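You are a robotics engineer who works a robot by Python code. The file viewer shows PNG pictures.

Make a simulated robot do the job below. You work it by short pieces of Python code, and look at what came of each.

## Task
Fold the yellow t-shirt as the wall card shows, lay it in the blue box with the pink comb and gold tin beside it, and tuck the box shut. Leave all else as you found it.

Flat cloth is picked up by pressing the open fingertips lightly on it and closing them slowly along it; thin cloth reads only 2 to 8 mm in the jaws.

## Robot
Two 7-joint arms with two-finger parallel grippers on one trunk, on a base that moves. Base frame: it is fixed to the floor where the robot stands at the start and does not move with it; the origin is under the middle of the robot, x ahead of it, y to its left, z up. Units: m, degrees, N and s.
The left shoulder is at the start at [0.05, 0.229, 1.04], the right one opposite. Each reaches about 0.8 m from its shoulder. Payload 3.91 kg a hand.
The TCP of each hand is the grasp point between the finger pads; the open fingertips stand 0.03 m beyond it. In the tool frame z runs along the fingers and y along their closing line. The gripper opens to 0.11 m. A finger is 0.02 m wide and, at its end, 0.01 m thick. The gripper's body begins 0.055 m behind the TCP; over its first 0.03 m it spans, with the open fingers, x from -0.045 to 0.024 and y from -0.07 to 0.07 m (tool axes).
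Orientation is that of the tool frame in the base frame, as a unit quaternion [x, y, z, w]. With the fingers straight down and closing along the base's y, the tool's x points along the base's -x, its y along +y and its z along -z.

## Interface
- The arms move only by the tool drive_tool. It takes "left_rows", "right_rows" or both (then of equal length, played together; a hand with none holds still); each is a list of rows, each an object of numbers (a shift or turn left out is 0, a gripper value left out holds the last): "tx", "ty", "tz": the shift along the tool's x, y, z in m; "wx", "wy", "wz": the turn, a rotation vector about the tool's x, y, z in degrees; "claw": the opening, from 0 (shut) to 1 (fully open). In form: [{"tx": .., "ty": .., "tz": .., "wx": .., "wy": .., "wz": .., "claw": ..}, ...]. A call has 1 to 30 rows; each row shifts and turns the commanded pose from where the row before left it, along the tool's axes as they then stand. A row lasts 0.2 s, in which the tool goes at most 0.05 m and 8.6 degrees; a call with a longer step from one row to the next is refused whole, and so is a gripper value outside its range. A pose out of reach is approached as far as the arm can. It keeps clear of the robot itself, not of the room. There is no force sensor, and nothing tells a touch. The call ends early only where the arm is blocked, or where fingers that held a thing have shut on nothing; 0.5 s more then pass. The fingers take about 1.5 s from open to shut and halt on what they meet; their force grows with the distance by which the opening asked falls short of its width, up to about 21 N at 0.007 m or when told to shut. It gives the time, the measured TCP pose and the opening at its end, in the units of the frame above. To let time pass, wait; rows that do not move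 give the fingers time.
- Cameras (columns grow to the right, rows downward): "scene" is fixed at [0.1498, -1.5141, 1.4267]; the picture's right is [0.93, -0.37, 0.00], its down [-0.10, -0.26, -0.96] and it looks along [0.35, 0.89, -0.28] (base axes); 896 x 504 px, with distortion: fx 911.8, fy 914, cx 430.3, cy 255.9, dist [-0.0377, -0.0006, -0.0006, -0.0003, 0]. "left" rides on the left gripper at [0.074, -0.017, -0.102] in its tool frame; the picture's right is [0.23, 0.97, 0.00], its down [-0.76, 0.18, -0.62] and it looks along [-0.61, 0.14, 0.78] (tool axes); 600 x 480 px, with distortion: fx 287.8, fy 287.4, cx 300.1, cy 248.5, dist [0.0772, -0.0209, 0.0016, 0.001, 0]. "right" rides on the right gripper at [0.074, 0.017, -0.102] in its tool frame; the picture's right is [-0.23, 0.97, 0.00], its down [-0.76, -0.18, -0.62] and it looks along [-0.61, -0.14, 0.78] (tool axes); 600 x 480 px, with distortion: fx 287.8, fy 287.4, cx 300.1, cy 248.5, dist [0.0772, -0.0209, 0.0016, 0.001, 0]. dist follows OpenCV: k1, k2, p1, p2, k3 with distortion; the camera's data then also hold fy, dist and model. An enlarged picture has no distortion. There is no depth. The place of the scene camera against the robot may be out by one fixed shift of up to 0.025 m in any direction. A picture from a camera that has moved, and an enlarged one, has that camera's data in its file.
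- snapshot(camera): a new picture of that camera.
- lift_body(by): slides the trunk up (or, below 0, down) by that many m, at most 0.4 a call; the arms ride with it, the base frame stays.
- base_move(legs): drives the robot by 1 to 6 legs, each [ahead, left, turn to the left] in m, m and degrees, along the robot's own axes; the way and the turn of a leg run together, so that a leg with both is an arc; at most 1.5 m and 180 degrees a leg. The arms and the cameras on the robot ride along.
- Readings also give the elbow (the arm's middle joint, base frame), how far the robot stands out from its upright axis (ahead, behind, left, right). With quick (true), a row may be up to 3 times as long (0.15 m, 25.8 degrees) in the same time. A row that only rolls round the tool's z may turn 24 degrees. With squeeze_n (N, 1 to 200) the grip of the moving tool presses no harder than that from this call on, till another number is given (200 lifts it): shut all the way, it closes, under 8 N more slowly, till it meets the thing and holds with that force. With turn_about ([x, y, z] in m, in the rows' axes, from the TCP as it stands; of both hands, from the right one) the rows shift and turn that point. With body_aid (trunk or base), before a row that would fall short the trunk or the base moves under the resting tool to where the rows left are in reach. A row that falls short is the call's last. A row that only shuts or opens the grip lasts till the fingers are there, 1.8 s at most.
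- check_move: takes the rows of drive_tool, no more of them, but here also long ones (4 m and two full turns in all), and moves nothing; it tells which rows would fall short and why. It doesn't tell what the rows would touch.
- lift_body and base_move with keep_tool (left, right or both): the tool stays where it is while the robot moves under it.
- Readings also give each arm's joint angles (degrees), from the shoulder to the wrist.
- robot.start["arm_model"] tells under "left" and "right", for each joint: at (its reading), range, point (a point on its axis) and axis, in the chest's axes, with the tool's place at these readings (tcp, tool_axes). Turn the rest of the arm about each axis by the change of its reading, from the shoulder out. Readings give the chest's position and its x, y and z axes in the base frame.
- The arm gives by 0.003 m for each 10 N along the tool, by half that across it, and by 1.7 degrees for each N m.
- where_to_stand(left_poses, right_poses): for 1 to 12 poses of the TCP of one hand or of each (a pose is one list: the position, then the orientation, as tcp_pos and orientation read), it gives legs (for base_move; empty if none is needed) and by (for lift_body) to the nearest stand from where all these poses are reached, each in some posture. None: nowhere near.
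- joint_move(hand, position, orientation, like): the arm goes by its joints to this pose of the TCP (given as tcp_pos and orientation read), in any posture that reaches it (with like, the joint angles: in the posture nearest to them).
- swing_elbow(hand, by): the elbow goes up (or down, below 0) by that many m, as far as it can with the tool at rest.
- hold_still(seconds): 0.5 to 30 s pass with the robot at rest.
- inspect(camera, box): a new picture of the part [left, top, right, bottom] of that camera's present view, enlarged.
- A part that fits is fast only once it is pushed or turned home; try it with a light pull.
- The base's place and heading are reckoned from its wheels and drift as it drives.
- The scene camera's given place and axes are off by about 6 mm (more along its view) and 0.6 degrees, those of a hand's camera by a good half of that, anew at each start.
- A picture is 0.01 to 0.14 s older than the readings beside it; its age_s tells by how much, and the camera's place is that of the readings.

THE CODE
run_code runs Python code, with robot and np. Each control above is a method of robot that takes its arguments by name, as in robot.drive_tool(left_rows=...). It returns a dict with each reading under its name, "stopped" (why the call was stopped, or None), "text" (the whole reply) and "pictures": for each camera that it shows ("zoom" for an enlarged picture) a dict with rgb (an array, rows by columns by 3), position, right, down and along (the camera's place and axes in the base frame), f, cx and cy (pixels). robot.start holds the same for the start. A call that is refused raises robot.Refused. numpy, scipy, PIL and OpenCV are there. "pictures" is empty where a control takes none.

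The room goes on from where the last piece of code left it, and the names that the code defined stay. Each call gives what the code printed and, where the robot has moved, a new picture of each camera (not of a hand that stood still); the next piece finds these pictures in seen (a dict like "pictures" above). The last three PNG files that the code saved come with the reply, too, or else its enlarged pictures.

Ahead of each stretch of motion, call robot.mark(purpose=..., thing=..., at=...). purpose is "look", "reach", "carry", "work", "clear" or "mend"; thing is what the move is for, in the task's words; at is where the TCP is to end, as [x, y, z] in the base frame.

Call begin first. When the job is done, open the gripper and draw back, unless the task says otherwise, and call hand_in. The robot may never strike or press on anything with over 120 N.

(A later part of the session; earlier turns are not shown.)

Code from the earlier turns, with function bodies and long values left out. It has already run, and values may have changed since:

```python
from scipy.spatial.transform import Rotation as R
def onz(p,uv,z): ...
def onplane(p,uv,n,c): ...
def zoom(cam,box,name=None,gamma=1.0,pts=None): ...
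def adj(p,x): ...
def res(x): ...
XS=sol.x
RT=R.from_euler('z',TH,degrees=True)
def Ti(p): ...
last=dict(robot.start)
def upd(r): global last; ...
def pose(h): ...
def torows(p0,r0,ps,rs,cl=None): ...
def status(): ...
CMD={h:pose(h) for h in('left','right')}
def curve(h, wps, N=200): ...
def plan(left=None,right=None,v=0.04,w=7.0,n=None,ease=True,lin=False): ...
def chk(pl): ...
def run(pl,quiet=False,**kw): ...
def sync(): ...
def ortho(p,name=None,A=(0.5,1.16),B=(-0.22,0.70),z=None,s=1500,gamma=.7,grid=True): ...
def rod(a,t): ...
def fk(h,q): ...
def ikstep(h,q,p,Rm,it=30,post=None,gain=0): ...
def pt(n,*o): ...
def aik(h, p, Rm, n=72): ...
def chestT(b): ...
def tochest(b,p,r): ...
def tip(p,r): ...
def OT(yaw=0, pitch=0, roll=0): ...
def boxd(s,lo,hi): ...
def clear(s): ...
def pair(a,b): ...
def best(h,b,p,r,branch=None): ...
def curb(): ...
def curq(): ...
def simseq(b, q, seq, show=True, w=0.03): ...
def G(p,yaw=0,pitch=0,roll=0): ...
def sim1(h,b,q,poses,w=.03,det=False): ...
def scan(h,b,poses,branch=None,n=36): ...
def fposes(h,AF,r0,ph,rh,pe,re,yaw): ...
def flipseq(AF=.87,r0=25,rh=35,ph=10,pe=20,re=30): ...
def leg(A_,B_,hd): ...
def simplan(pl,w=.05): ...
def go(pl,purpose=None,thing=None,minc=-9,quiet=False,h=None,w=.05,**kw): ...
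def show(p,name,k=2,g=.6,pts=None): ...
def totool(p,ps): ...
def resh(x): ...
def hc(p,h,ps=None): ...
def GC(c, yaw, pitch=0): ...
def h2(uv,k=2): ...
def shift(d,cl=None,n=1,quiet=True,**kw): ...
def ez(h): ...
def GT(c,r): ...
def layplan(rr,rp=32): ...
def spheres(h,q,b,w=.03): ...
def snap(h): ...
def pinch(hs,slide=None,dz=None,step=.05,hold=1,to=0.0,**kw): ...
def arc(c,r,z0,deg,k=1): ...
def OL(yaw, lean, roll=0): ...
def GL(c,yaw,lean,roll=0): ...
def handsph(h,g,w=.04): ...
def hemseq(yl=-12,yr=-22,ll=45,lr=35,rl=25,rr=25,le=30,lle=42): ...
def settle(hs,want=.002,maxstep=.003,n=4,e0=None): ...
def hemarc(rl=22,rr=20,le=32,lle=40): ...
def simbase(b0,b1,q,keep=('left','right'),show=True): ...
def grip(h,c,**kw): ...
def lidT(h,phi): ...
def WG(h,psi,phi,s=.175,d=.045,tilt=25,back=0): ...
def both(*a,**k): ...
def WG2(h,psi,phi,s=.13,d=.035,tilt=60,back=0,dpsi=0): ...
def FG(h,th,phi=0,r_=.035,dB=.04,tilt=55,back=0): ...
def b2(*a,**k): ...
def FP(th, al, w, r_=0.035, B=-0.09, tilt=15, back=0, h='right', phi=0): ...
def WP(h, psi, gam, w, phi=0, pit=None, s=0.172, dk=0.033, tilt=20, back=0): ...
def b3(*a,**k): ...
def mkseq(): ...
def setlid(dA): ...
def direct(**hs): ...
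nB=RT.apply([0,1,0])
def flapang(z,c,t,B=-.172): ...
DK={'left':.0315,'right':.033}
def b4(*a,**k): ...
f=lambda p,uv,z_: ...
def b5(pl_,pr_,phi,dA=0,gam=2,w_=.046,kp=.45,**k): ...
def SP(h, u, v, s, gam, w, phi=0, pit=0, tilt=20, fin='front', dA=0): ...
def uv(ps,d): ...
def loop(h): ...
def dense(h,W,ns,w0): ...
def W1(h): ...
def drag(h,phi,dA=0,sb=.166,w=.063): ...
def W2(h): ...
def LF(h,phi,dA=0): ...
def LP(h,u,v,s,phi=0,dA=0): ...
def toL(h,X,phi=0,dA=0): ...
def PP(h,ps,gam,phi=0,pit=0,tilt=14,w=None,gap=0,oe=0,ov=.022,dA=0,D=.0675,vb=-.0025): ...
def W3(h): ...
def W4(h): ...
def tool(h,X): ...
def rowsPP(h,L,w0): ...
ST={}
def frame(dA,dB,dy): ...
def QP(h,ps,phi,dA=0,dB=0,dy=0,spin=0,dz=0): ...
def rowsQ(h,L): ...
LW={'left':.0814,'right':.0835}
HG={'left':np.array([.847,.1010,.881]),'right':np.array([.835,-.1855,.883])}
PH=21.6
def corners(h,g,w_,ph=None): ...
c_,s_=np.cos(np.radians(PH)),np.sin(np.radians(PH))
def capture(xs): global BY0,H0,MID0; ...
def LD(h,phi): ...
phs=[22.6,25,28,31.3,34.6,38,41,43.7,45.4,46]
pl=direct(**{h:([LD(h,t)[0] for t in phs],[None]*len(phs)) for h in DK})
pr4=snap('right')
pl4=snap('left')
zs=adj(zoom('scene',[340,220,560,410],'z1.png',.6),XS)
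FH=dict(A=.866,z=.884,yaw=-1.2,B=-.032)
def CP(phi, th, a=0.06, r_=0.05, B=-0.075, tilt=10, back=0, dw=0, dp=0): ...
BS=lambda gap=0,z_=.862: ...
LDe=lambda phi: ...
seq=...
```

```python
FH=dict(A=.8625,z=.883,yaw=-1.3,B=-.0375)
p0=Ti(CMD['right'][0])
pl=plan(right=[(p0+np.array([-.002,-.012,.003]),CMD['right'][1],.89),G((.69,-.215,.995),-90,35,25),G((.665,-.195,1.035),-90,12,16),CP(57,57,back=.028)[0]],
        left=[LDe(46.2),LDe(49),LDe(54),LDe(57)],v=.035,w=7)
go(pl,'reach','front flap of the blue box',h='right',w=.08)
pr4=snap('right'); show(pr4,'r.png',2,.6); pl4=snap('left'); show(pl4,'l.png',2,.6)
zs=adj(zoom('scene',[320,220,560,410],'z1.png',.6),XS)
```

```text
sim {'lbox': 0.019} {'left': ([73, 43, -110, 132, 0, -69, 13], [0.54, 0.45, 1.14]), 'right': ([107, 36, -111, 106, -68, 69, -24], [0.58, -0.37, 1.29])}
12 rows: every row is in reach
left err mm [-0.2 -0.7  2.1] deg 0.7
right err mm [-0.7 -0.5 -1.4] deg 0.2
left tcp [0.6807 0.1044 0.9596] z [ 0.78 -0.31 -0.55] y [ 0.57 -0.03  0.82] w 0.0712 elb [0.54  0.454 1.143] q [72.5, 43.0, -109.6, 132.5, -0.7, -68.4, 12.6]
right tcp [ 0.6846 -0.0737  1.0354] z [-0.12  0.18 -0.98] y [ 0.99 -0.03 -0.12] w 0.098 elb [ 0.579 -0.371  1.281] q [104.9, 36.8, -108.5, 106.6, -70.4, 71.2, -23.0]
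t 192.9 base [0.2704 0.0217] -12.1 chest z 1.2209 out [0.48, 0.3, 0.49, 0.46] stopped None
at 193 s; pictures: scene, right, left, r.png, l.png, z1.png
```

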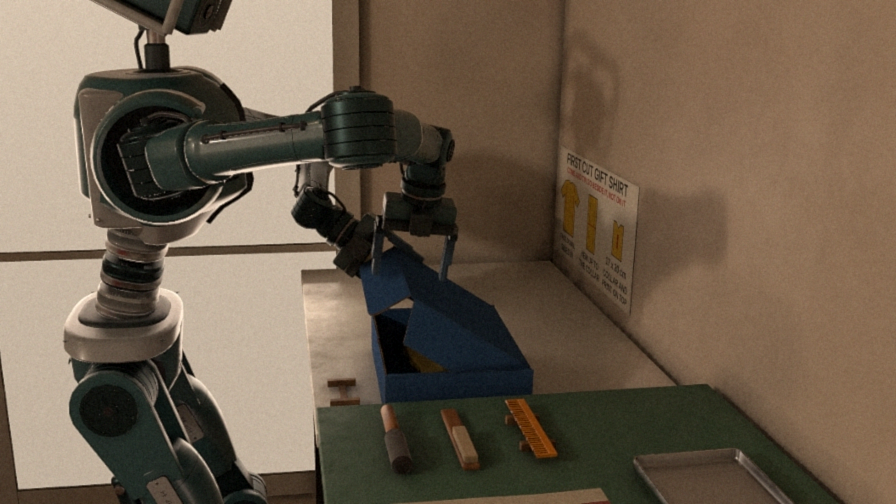

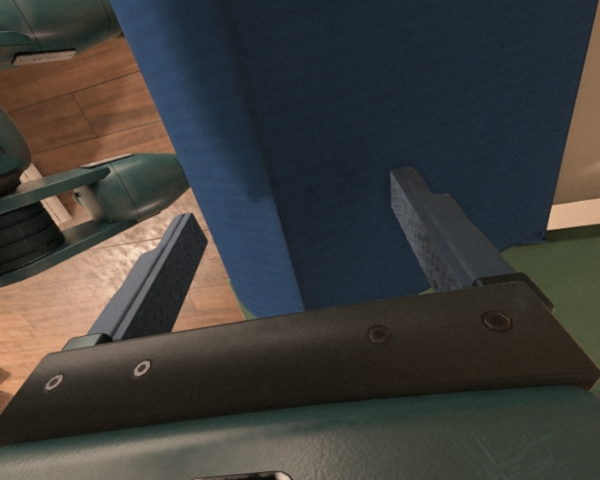

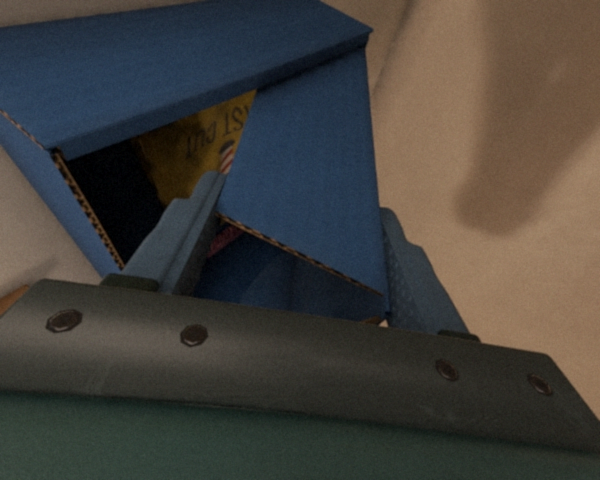

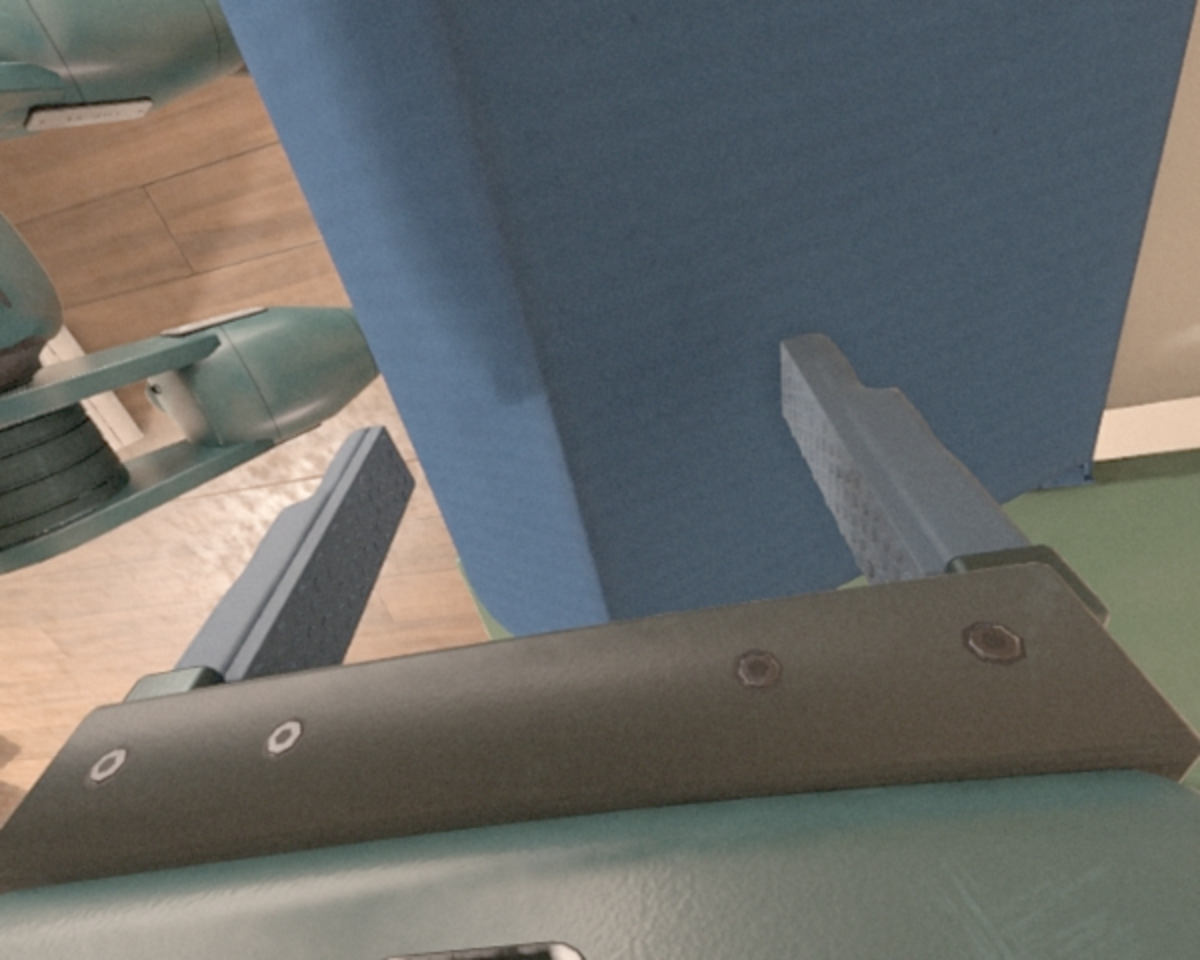

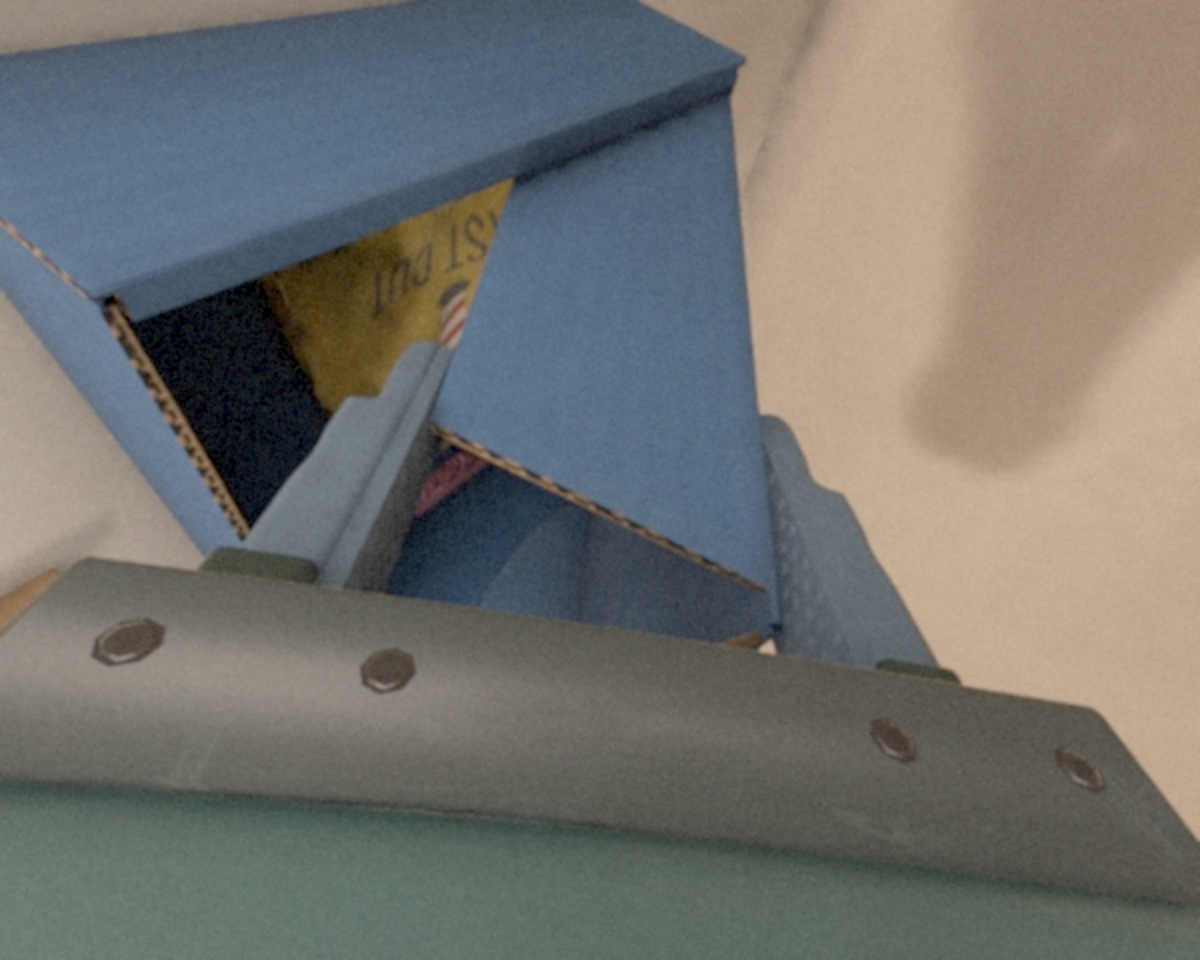

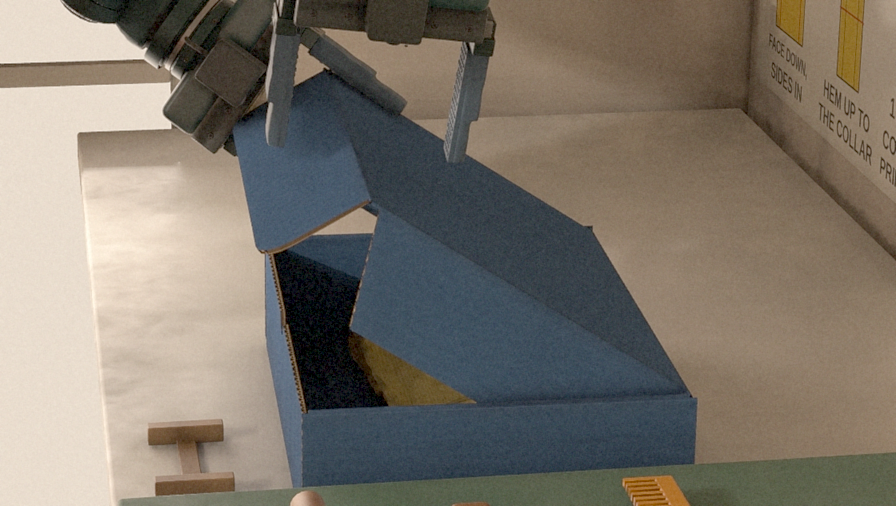

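```python
hp=Ti(onplane(zs,(689,394),nB,-.183)); cr=Ti(onplane(zs,(369,203),nB,-.175)); print(hp.round(4),cr.round(4),'phi',np.degrees(np.arctan2(hp[0]-cr[0],cr[2]-hp[2])).round(1),'len',np.linalg.norm((cr-hp)[[0,2]]).round(4))
c1=Ti(onplane(zs,(366,202),nB,-.170))
for uv_,B_ in [((285,246),-.167),((262,250),-.15),((254,240),-.135),((235,122),.08)]:
    t=Ti(onplane(zs,uv_,nB,B_)); d=(t-c1)[[0,2]]; print(t.round(4),np.linalg.norm(d).round(4),np.degrees(np.arctan2(-d[0],d[1])).round(1))
# the same from the right hand's camera: crease and tip edge
for uv_ in [(470,150),(560,440),(607,615)]: print('crease',f(pr4,uv_,.883+.2235*np.cos(np.radians(57))))
for uv_ in [(260,100),(380,370),(450,540)]: print('tip',f(pr4,uv_,.973))
print('hinge',f(pr4,(1090,465),.883),f(pr4,(1190,20),.883))
for nm,uv_ in [('FR',(302,411)),('BR',(697,397))]: print(nm,Ti(onplane(zs,uv_,nB,-.186)).round(4))
```

```text
[ 0.858  -0.183   0.8792] [ 0.6717 -0.175   1.0023] phi 56.5 len 0.2233
[ 0.6253 -0.167   0.9765] 0.0517 118.6
[ 0.614  -0.15    0.9686] 0.0654 119.9
[ 0.611  -0.135   0.9695] 0.0676 118.0
[0.6195 0.08   0.9757] 0.0572 116.5
crease [ 0.6719 -0.0061  1.0047]
crease [ 0.6717 -0.0744  1.0047]
crease [ 0.6692 -0.1365  1.0047]
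tip [0.6093 0.0205 0.973 ]
tip [ 0.6081 -0.0522  0.973 ]
tip [ 0.6055 -0.1197  0.973 ]
hinge [ 0.8557 -0.1769  0.883 ] [ 0.8626 -0.0243  0.883 ]
FR [ 0.632  -0.186   0.8843]
BR [ 0.862  -0.186   0.8783]
at 193 s; pictures: none, as the robot has not moved
```

```python
FH=dict(A=.861,z=.883,yaw=-1.4,B=-.0375); LL=.2235
def CP(phi,th,a=.06,r_=.046,B=-.062,tilt=10,back=0,dw=0,dp=0):
    ph,t=np.radians(phi),np.radians(phi+th); el=np.array([-np.sin(ph),0,np.cos(ph)]); nl=np.array([np.cos(ph),0,np.sin(ph)]); ef=np.array([-np.sin(t),0,np.cos(t)]); nf=np.array([np.cos(t),0,np.sin(t)])
    Pb=el*(LL-a)+.0015*nl; Pf=el*LL+ef*r_+.0015*nf; d=Pb-Pf; w_=np.linalg.norm(d); pit=np.degrees(np.arctan2(d[2],d[0]))+dp
    Rz=R.from_euler('z',FH['yaw'],degrees=True); r=RT*Rz*RT.inv()*OT(-90,pit,tilt); rt=RT.inv()*r; w_+=dw
    kb=np.array([FH['A'],FH['B'],FH['z']])+Rz.apply(Pb+np.array([0,B-FH['B'],0]))
    return (kb-rt.apply([-.008,w_/2,.03+back]),r),w_,pit
g,w_,_p=CP(57,63); print(w_,_p)
pl=plan(right=[g+(w_/.11,)],v=.012,n=4)
go(pl,'reach','front flap and lid of the blue box',w=.09,squeeze_n=16,quiet=True)
BS=lambda gap=0,z_=.866: G((.8795+gap,-.012,z_),-1.4,10,-3)
pL=Ti(CMD['left'][0]); g1,w1,_=CP(61,68)
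gm,wm,_=CP(59,65)
pl=plan(left=[(pL+np.array([-.002,.014,.002]),CMD['left'][1],.83),G((.705,.16,.955),-80,48,-22),G((.80,.15,.99),-45,25,-15),G((.875,.03,.945),-8,12,-5),BS(.010,.895),BS(.008,.868),BS(0)],
        right=[g,g,g,gm+(wm/.11,),g1+(w1/.11,),g1,g1],v=.04,w=7.5)
go(pl,'reach','back of the blue box (steady it)',h='left',w=.09)
pr4=snap('right'); show(pr4,'r.png',2,.6); pl4=snap('left'); show(pl4,'l.png',2,.6)
zs=adj(zoom('scene',[320,220,560,410],'z1.png',.6),XS)
```

```text
0.09223787007517775 -6.048652901400249
sim {'lbox': 0.016} {'right': ([102, 33, -110, 107, -74, 67, -20], [0.59, -0.36, 1.27])}
4 rows: every row is in reach
right err mm [ 0.1 -0.7 -0.6] deg 0.1
sim {'llid': -0.026, 'lbox': 0.015, 'arms': 0.018} {'left': ([77, -11, -98, 31, 84, -67, 42], [0.61, 0.18, 1.15]), 'right': ([104, 34, -113, 113, -83, 62, -13], [0.59, -0.36, 1.28])}
20 rows: every row is in reach
left err mm [ 0.3 -0.7 -1. ] deg 0.3
right err mm [-0.8 -0.2 -1.3] deg 0.2
left tcp [ 0.8746 -0.0111  0.8945] z [ 0.17 -0.05 -0.98] y [ 0.04  1.   -0.04] w 0.0912 elb [0.609 0.176 1.15 ] q [76.6, -11.5, -95.9, 29.4, 81.4, -67.8, 40.7]
right tcp [ 0.6725 -0.055   0.9932] z [ 0.01  0.17 -0.98] y [ 1.   -0.03  0.  ] w 0.0892 elb [ 0.586 -0.36   1.275] q [103.3, 34.3, -113.4, 113.1, -83.5, 61.5, -12.6]
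t 199.4 base [0.2704 0.0217] -12.1 chest z 1.2212 out [0.64, 0.3, 0.3, 0.46] stopped None
at 199 s; pictures: scene, right, left, r.png, l.png, z1.png
```

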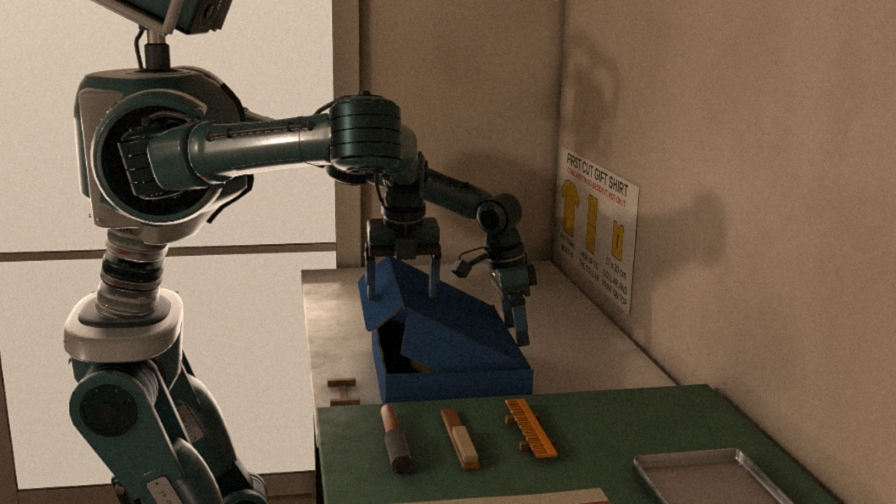

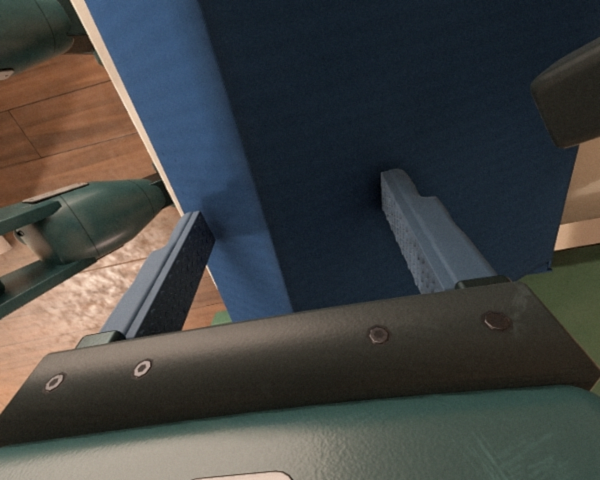

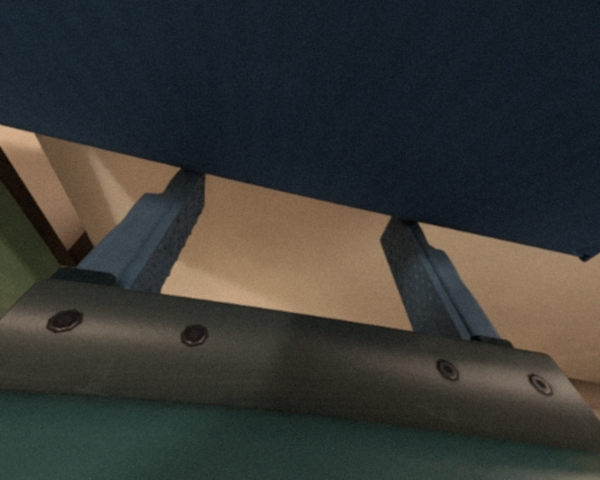

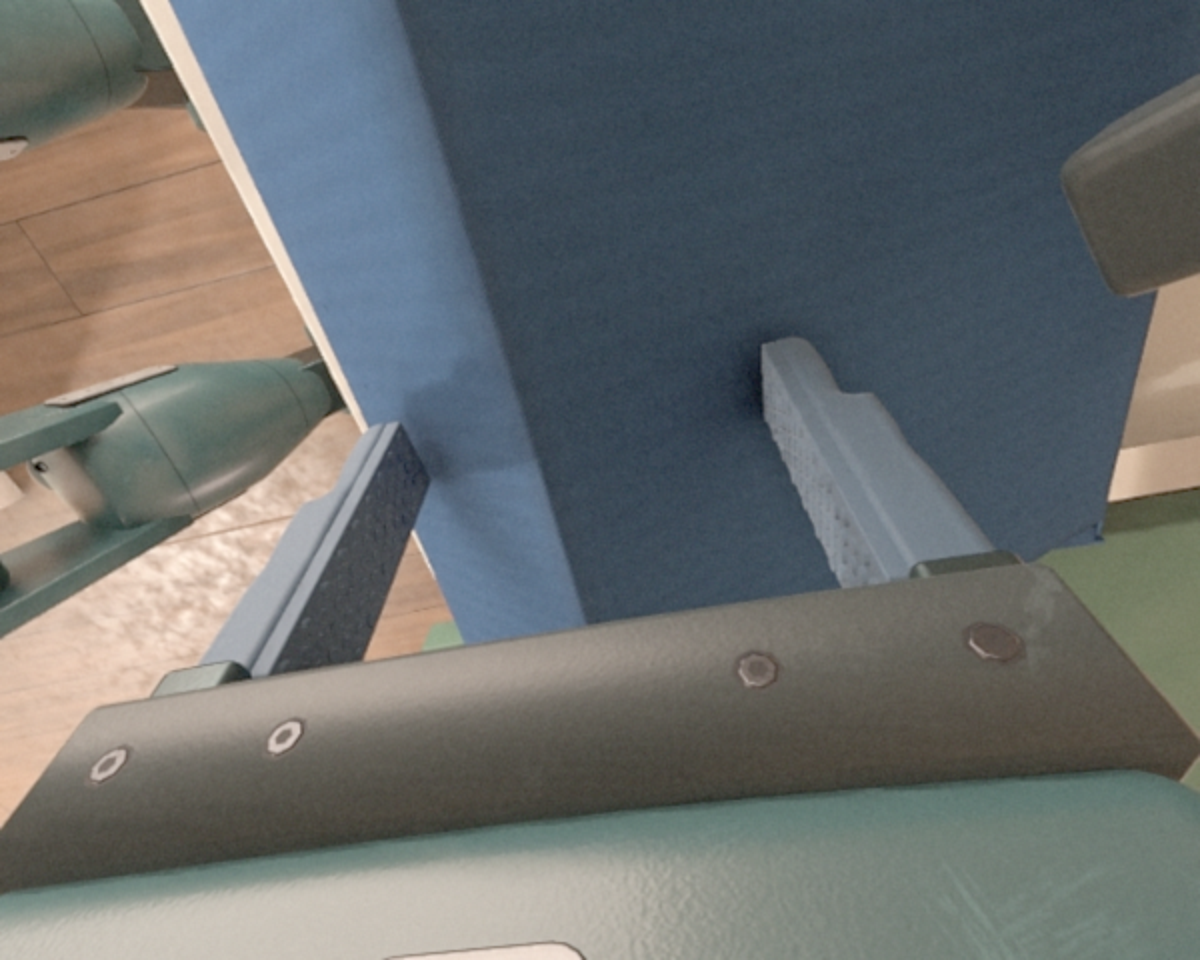

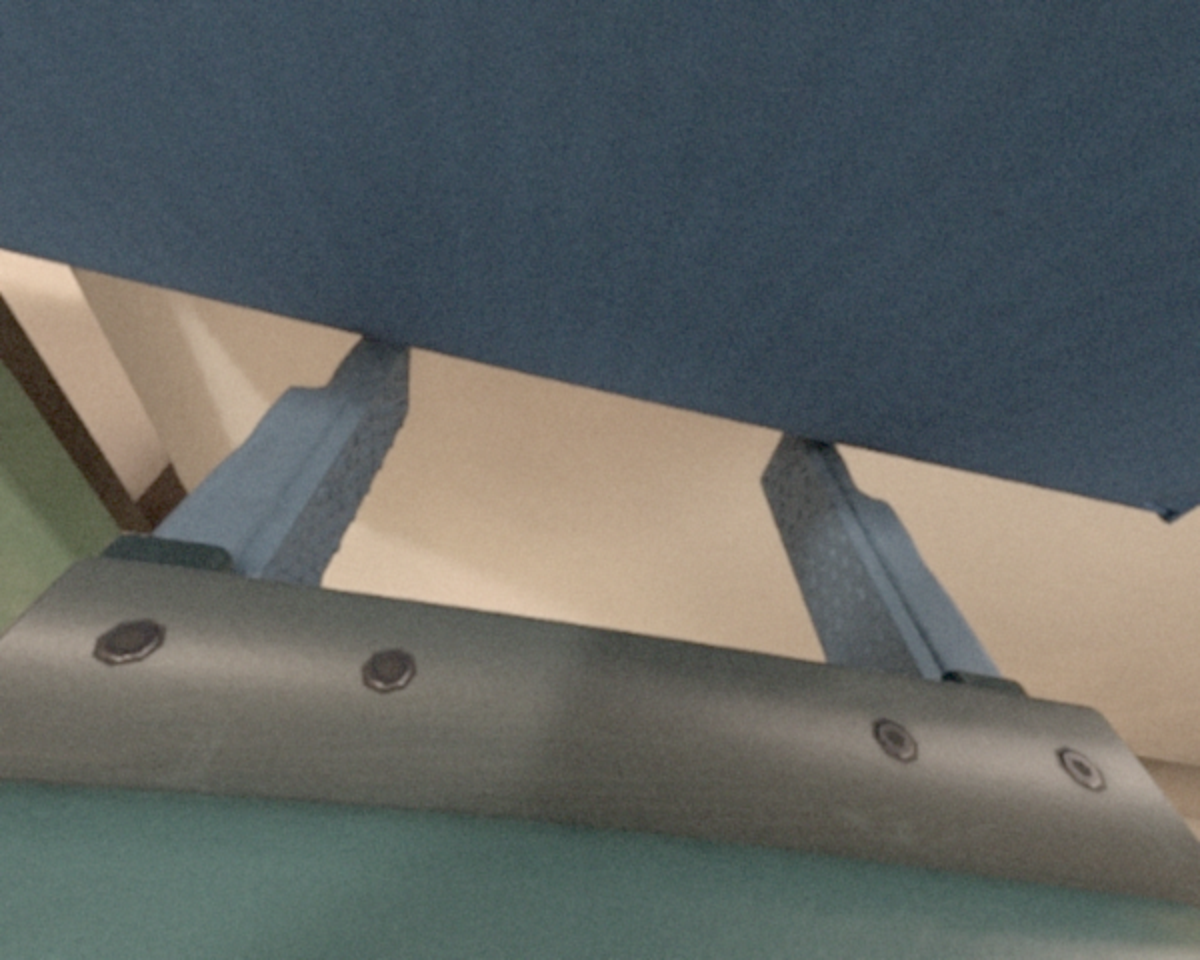

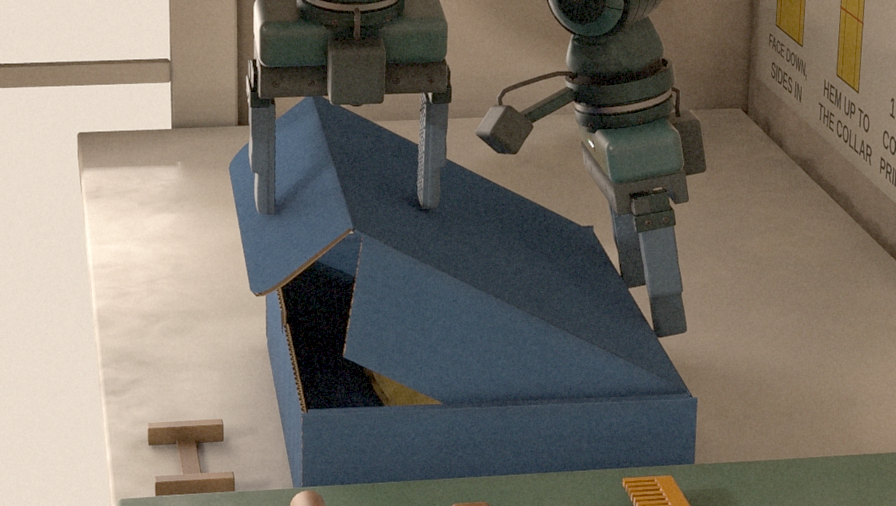

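```python
LW['right']=.0885
def rowsC(L,off=-.001):
    gs=[];cl=[];lw=LW['right']
    for a in L:
        k=a[2] if len(a)>2 else {}; g,w_,_=CP(a[0],a[1],**k); gs.append(g); ww=w_+off
        if abs(ww-lw)>=.003: cl.append(ww/.11); lw=ww
        else: cl.append(None)
    LW['right']=lw; return gs,cl
L=[(61.3,70),(62,75),(63,82),(64,89),(65,96),(66,102),(67,106.5),(67.5,108)]
pl=direct(right=rowsC(L)); print([r.get('claw') for r in pl['right'][0]],CP(67.5,108)[1:])
go(pl,'work','front flap of the blue box',w=.07)
pr4=snap('right'); show(pr4,'r.png',2,.6)
zs=adj(zoom('scene',[320,220,560,410],'z1.png',.6),XS)
z2=adj(zoom('scene',[345,280,445,395],'z2.png',.5),XS)
```

```text
[None, 0.7758489925946207, 0.7407308043853129, 0.7029490142700509, 0.6626670672724528, 0.626285858572665, 0.5979557310477244, None] (np.float64(0.06571569629629466), np.float64(21.57539693109234))
sim {'llid': -0.017, 'rbox': 0.034, 'arms': 0.022} {'right': ([102, 33, -121, 126, -122, 58, 14], [0.59, -0.36, 1.27])}
8 rows: every row is in reach
right err mm [-2.2  0.1 -0.4] deg 0.2
left tcp [ 0.8754 -0.0104  0.8955] z [ 0.17 -0.05 -0.98] y [ 0.03  1.   -0.04] w 0.0912 elb [0.609 0.176 1.15 ] q [76.8, -11.5, -95.8, 29.5, 81.4, -67.9, 41.0]
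right tcp [ 0.6659 -0.0545  0.9632] z [ 0.36  0.17 -0.92] y [ 0.93 -0.03  0.37] w 0.0664 elb [ 0.59  -0.357  1.268] q [102.4, 33.3, -120.9, 126.7, -122.0, 58.2, 14.9]
t 201.4 base [0.2704 0.0217] -12.1 chest z 1.22 out [0.64, 0.3, 0.3, 0.45] stopped None
at 201 s; pictures: scene, right, r.png, z1.png, z2.png
```

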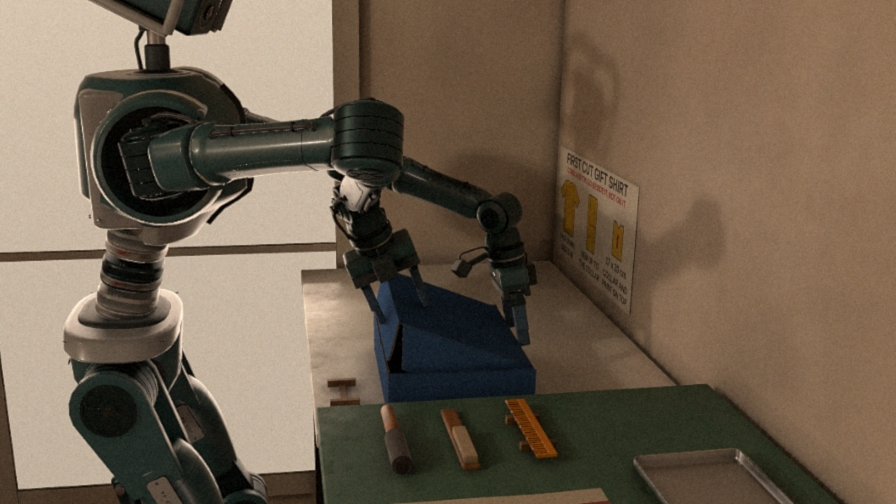

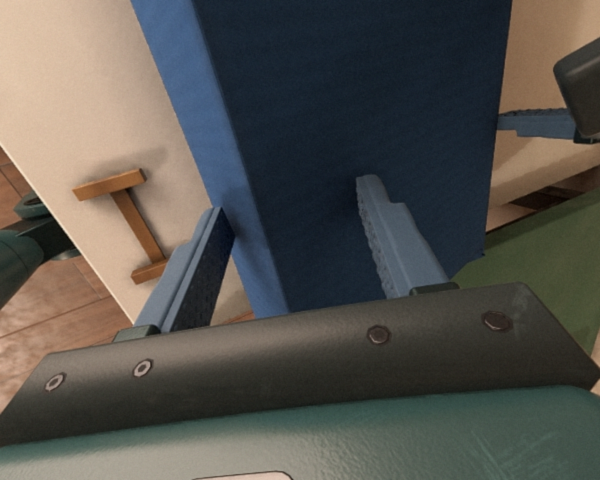

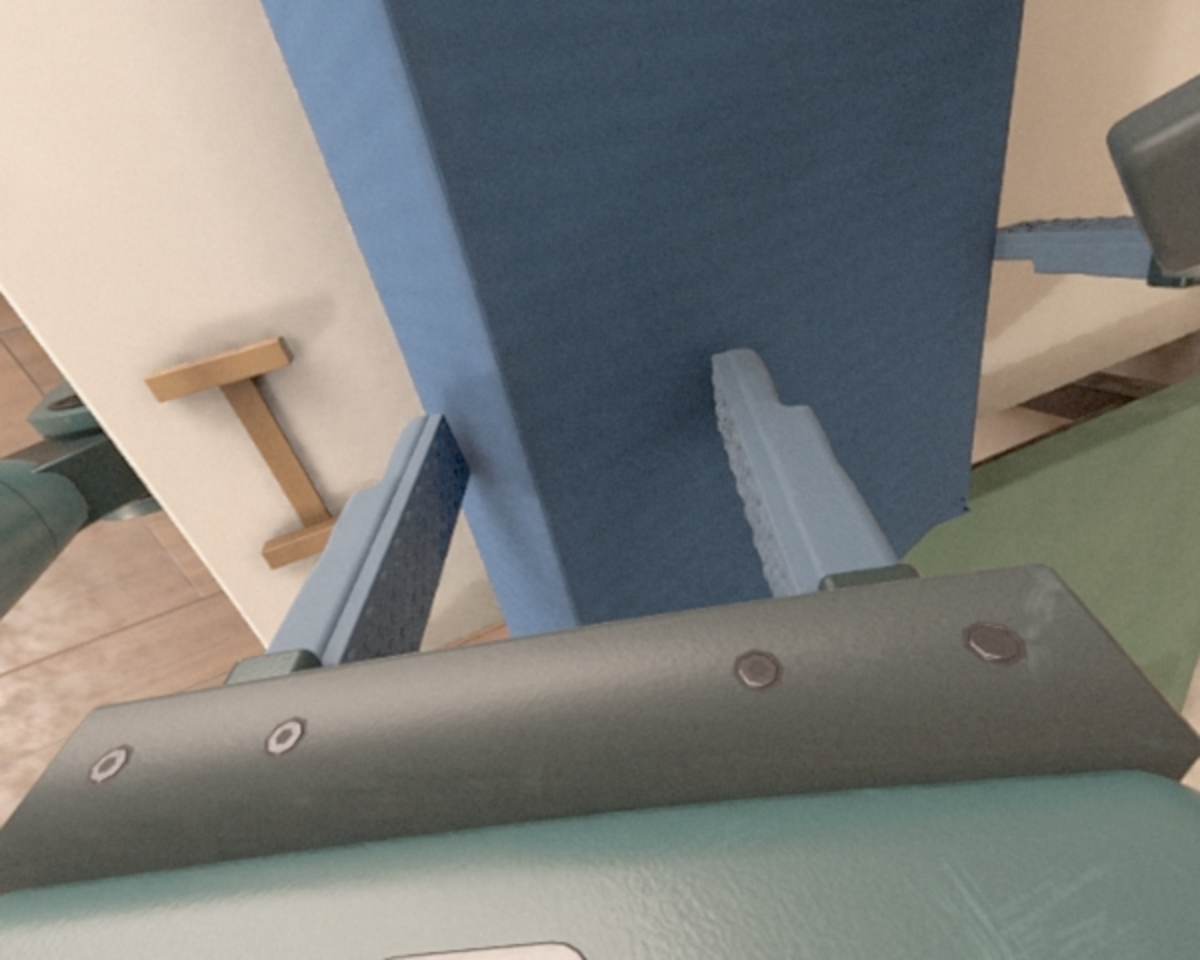

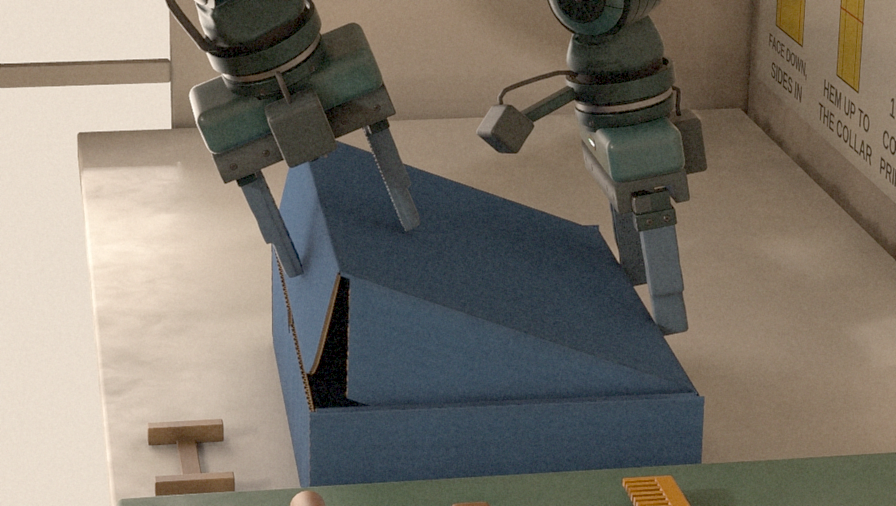

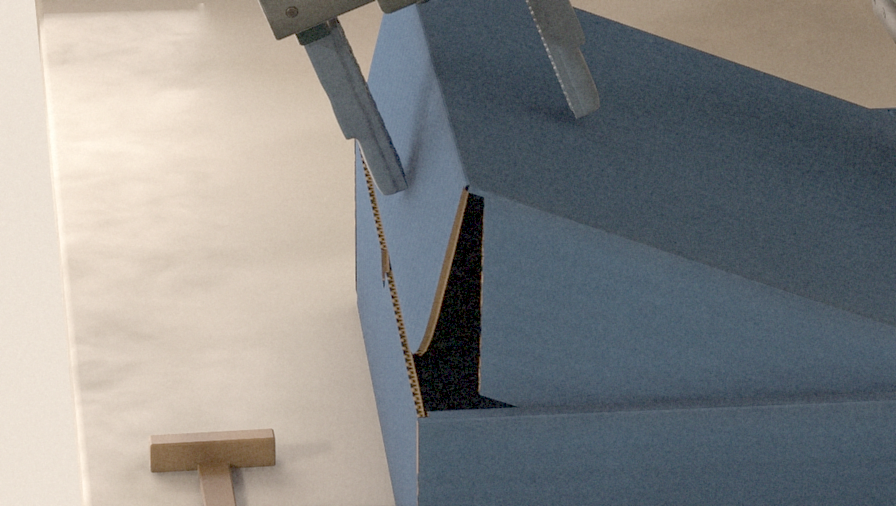

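```python
zr=hc(zoom('right',[110,0,270,210],'z1.png',.7),'right')
print('cam',Ti(np.array(pr4['position'])).round(4))
for uv_ in [(262,0),(345,210),(420,398),(510,637)]: print('edge',[f(pr4,uv_,z_)[:2] for z_ in(.805,.883,.895)])
for uv_ in [(385,0),(480,310),(578,622)]: print('crease',[f(pr4,uv_,z_)[:2] for z_ in(.962,.968)])
print('hinge',f(pr4,(1022,5),.883),f(pr4,(969,500),.883))
for nm,uv_,B_ in [('crease',(467,187),-.170),('corner',(428,345),-.16),('low',(417,354),-.145),('wall top',(422,413),-.178),('wing corner',(480,394),-.177)]:
    print(nm,Ti(onplane(z2,uv_,nB,B_)).round(4))
print('front finger tip',Ti(pose('right')[0]+pose('right')[1].apply([0,-.0332,.03])).round(4),'back',Ti(pose('right')[0]+pose('right')[1].apply([0,.0332,.03])).round(4))
z3=zoom('scene',[365,300,415,380],'z3.png',.5)
```

```text
cam [0.6464 0.0009 1.0758]
edge [array([0.6381, 0.0755]), array([0.6405, 0.054 ]), array([0.6409, 0.0507])]
edge [array([0.6357, 0.0139]), array([0.6388, 0.0102]), array([0.6393, 0.0096])]
edge [array([ 0.6333, -0.0624]), array([ 0.6371, -0.0442]), array([ 0.6377, -0.0414])]
edge [array([ 0.6275, -0.206 ]), array([ 0.633 , -0.1464]), array([ 0.6338, -0.1373])]
crease [array([0.6591, 0.0297]), array([0.6584, 0.0282])]
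crease [array([ 0.6572, -0.014 ]), array([ 0.6566, -0.0132])]
crease [array([ 0.6549, -0.0901]), array([ 0.6544, -0.0853])]
hinge [0.8668 0.0115 0.883 ] [ 0.8596 -0.1779  0.883 ]
crease [ 0.6556 -0.17    0.9601]
corner [ 0.6432 -0.16    0.8989]
low [ 0.6411 -0.145   0.8895]
wall top [ 0.6388 -0.178   0.8815]
wing corner [ 0.659  -0.177   0.8868]
front finger tip [ 0.646  -0.0487  0.9236] back [ 0.7077 -0.0504  0.9478]
at 201 s; pictures: z1.png, z3.png
```

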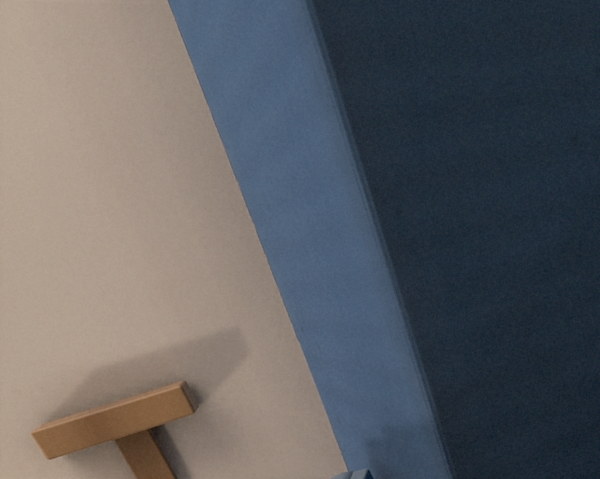

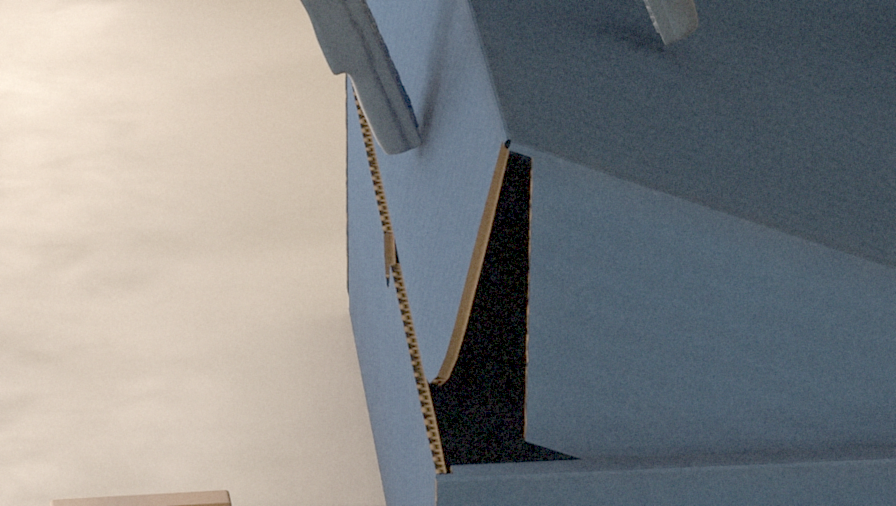

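```python
FH['A']=.865; KK=dict(a=.055,r_=.042)
g,w_,p_=CP(68.7,96,**KK); rt=RT.inv()*g[1]
pf_model=g[0]+rt.apply([0,-w_/2,.03]); pf_cmd=Ti(CMD['right'][0]+CMD['right'][1].apply([0,-.0658/2,.03])); OFS=pf_cmd-pf_model; print(OFS.round(4),w_,p_)
def CQ(phi,th,**k):
    g,w_,p_=CP(phi,th,**{**KK,**k}); return (g[0]+OFS,g[1]),w_
L=[(68.7,99),(68.8,104),(69.3,106),(70.5,105),(72,103),(73.2,101)]
gs=[];cl=[]
for a in L:
    g,w_=CQ(*a); rt=RT.inv()*g[1]
    # keep the opening as it is: the front pad goes where it is planned
    g=(g[0]+rt.apply([0,(.0658-w_)/2,0]),g[1]); gs.append(g); print(a,round(w_,4),(g[0]+rt.apply([0,-.0329,.03])).round(4),(g[0]+rt.apply([0,.0329,.03])).round(4))
pl=direct(right=(gs,[None]*len(gs)))
go(pl,'work','front flap of the blue box',w=.066)
pr4=snap('right'); show(pr4,'r.png',2,.6)
z2=adj(zoom('scene',[345,280,445,395],'z2.png',.5),XS)
```

```text
[ 0.0051 -0.0002 -0.0013] 0.06782665220501685 18.51123172666598
(68.7, 99) 0.066 [ 0.6506 -0.049   0.9235] [ 0.7126 -0.0505  0.9455]
(68.8, 104) 0.0629 [ 0.6541 -0.0491  0.9223] [ 0.7153 -0.0506  0.9464]
(69.3, 106) 0.0617 [ 0.6552 -0.0491  0.9202] [ 0.7159 -0.0506  0.9455]
(70.5, 105) 0.0623 [ 0.6537 -0.0491  0.9158] [ 0.714  -0.0505  0.942 ]
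(72, 103) 0.0636 [ 0.6514 -0.049   0.9103] [ 0.7114 -0.0505  0.9374]
(73.2, 101) 0.0648 [ 0.6494 -0.049   0.9059] [ 0.7092 -0.0504  0.9335]
sim {'llid': -0.017, 'rbox': 0.016, 'arms': 0.039} {'right': ([99, 32, -122, 127, -131, 59, 19], [0.59, -0.35, 1.25])}
6 rows: every row is in reach
right err mm [-1.7  1.1 -0.3] deg 0.7
left tcp [ 0.8759 -0.0104  0.8956] z [ 0.18 -0.05 -0.98] y [ 0.04  1.   -0.04] w 0.0912 elb [0.609 0.175 1.153] q [77.4, -11.6, -98.2, 29.3, 83.8, -67.1, 40.9]
right tcp [ 0.6651 -0.0535  0.9462] z [ 0.41  0.17 -0.9 ] y [ 0.91 -0.02  0.41] w 0.0664 elb [ 0.595 -0.352  1.255] q [99.5, 32.3, -122.6, 127.0, -130.2, 58.9, 19.3]
t 203.0 base [0.2704 0.0217] -12.1 chest z 1.2209 out [0.64, 0.3, 0.3, 0.45] stopped None
at 203 s; pictures: scene, right, r.png, z2.png
```

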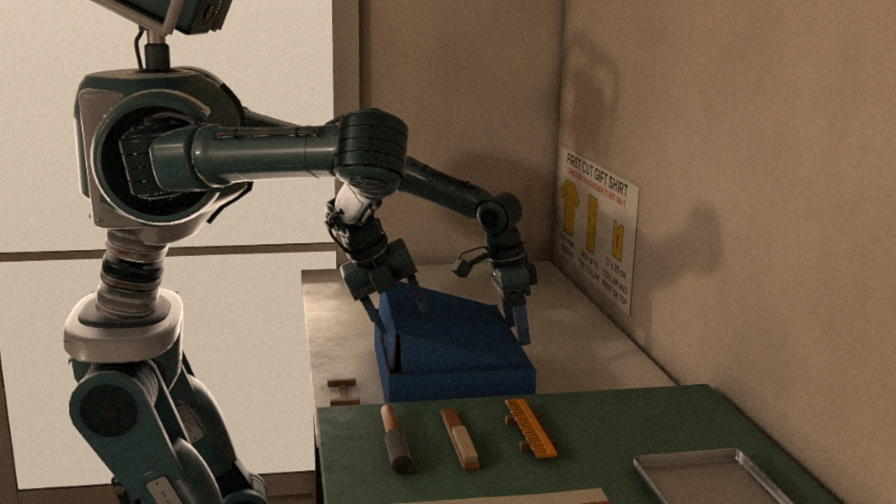

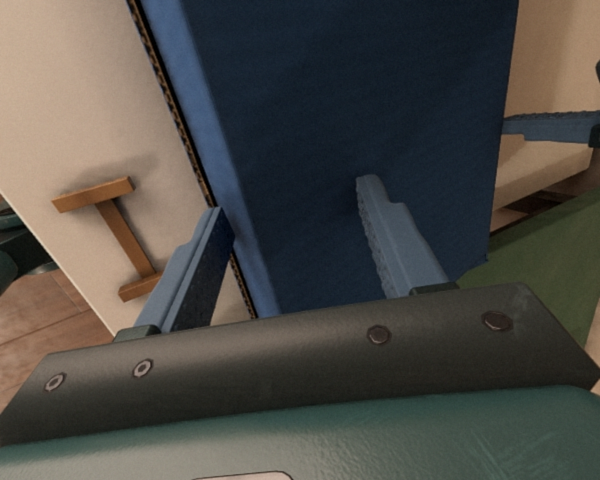

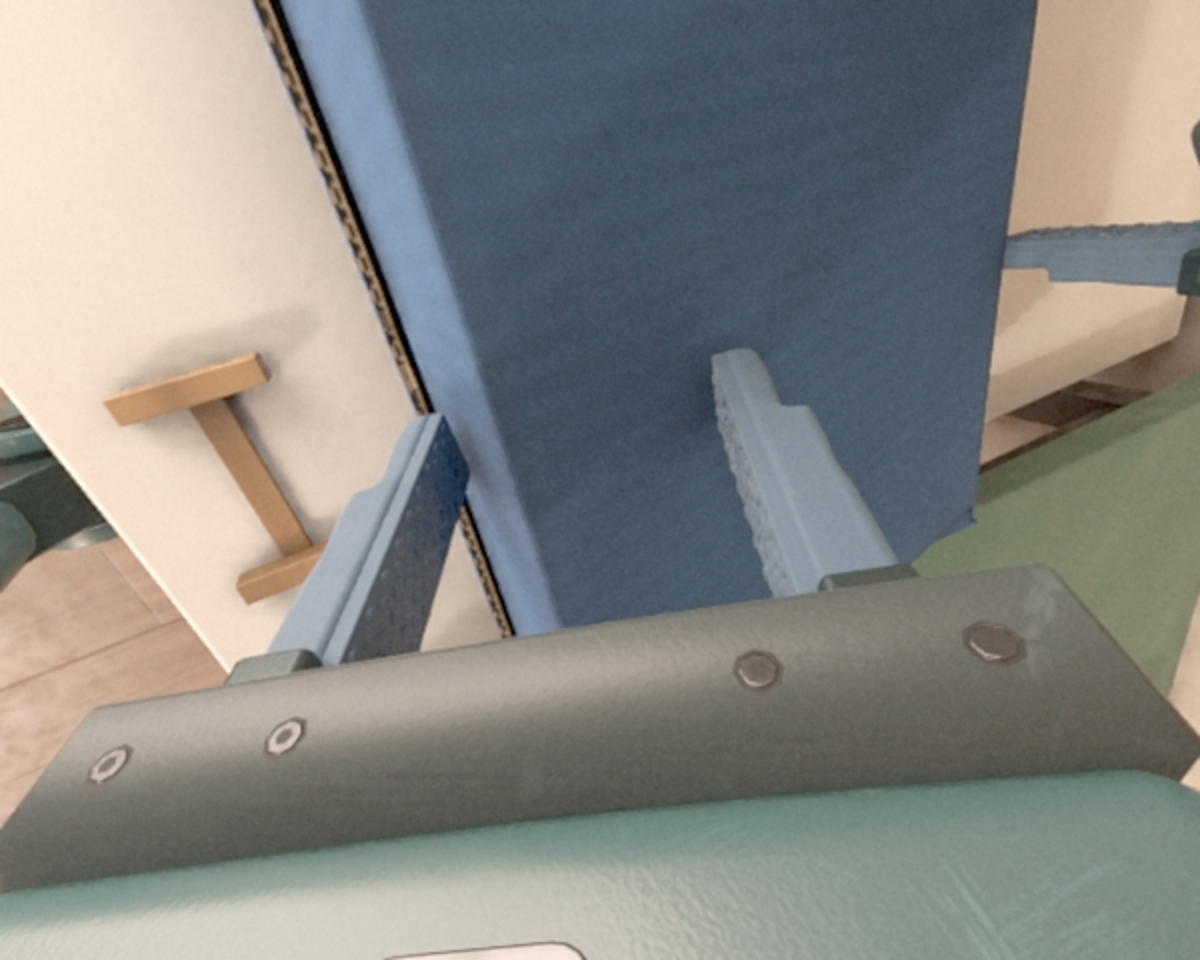

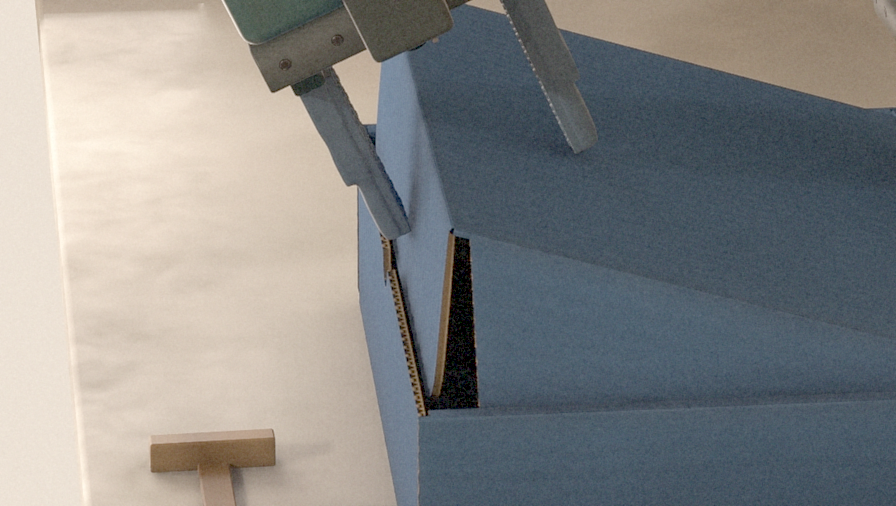

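```python
def TP(A_,z_,pit,w_,tilt=10,B_=-.0505):
    r=RT*R.from_euler('z',-1.4,degrees=True)*RT.inv()*OT(-90,pit,tilt); rt=RT.inv()*r
    return np.array([A_,B_,z_])-rt.apply([0,w_/2,.03]),r
S_=[(.7085,.929,23.8,.0658,10),(.707,.9225,22.3,.0658,10),(.7065,.919,19,.070,9),(.706,.9155,14,.082,7),(.7055,.909,10,.094,5),(.705,.901,8,.095,3),(.705,.894,7,.095,2),(.705,.8895,7,.095,2),(.705,.888,7,.095,2)]
gs=[TP(*a) for a in S_]; cl=[None,None,.070/.11,.081/.11,.095/.11]+[None]*4
for g,a in zip(gs,S_): print((g[0]+(RT.inv()*g[1]).apply([0,-a[3]/2,.03])).round(4))
pl=direct(right=(gs,cl))
go(pl,'work','lid of the blue box',w=.09)
print('ez',ez('right'))
pr4=snap('right'); show(pr4,'r.png',2,.6)
zs=adj(zoom('scene',[345,270,565,410],'z1.png',.55),XS)
```

```text
[ 0.6483 -0.049   0.9024]
[ 0.6461 -0.049   0.8975]
[ 0.6403 -0.0489  0.8962]
[ 0.6265 -0.0486  0.8957]
[ 0.613  -0.0482  0.8927]
[ 0.611  -0.0482  0.8878]
[ 0.6107 -0.0482  0.8824]
[ 0.6107 -0.0482  0.8779]
[ 0.6107 -0.0482  0.8764]
sim {'llid': -0.018, 'rbox': 0.013, 'arms': 0.038} {'right': ([98, 25, -123, 115, -104, 59, 6], [0.61, -0.32, 1.25])}
9 rows: every row is in reach
right err mm [-0.7  0.3  0.1] deg 0.2
left tcp [ 0.8748 -0.0107  0.8951] z [ 0.17 -0.05 -0.98] y [ 0.04  1.   -0.04] w 0.0912 elb [0.61  0.177 1.152] q [77.5, -11.4, -98.2, 29.8, 83.9, -67.3, 41.0]
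right tcp [ 0.6535 -0.05    0.9121] z [ 0.13  0.03 -0.99] y [ 0.99 -0.02  0.12] w 0.0952 elb [ 0.611 -0.316  1.25 ] q [98.3, 25.0, -122.8, 115.2, -104.3, 58.8, 6.0]
t 205.0 base [0.2703 0.0218] -12.1 chest z 1.2195 out [0.64, 0.3, 0.3, 0.41] stopped None
ez 0.00013054823144120764
at 205 s; pictures: scene, right, r.png, z1.png
```

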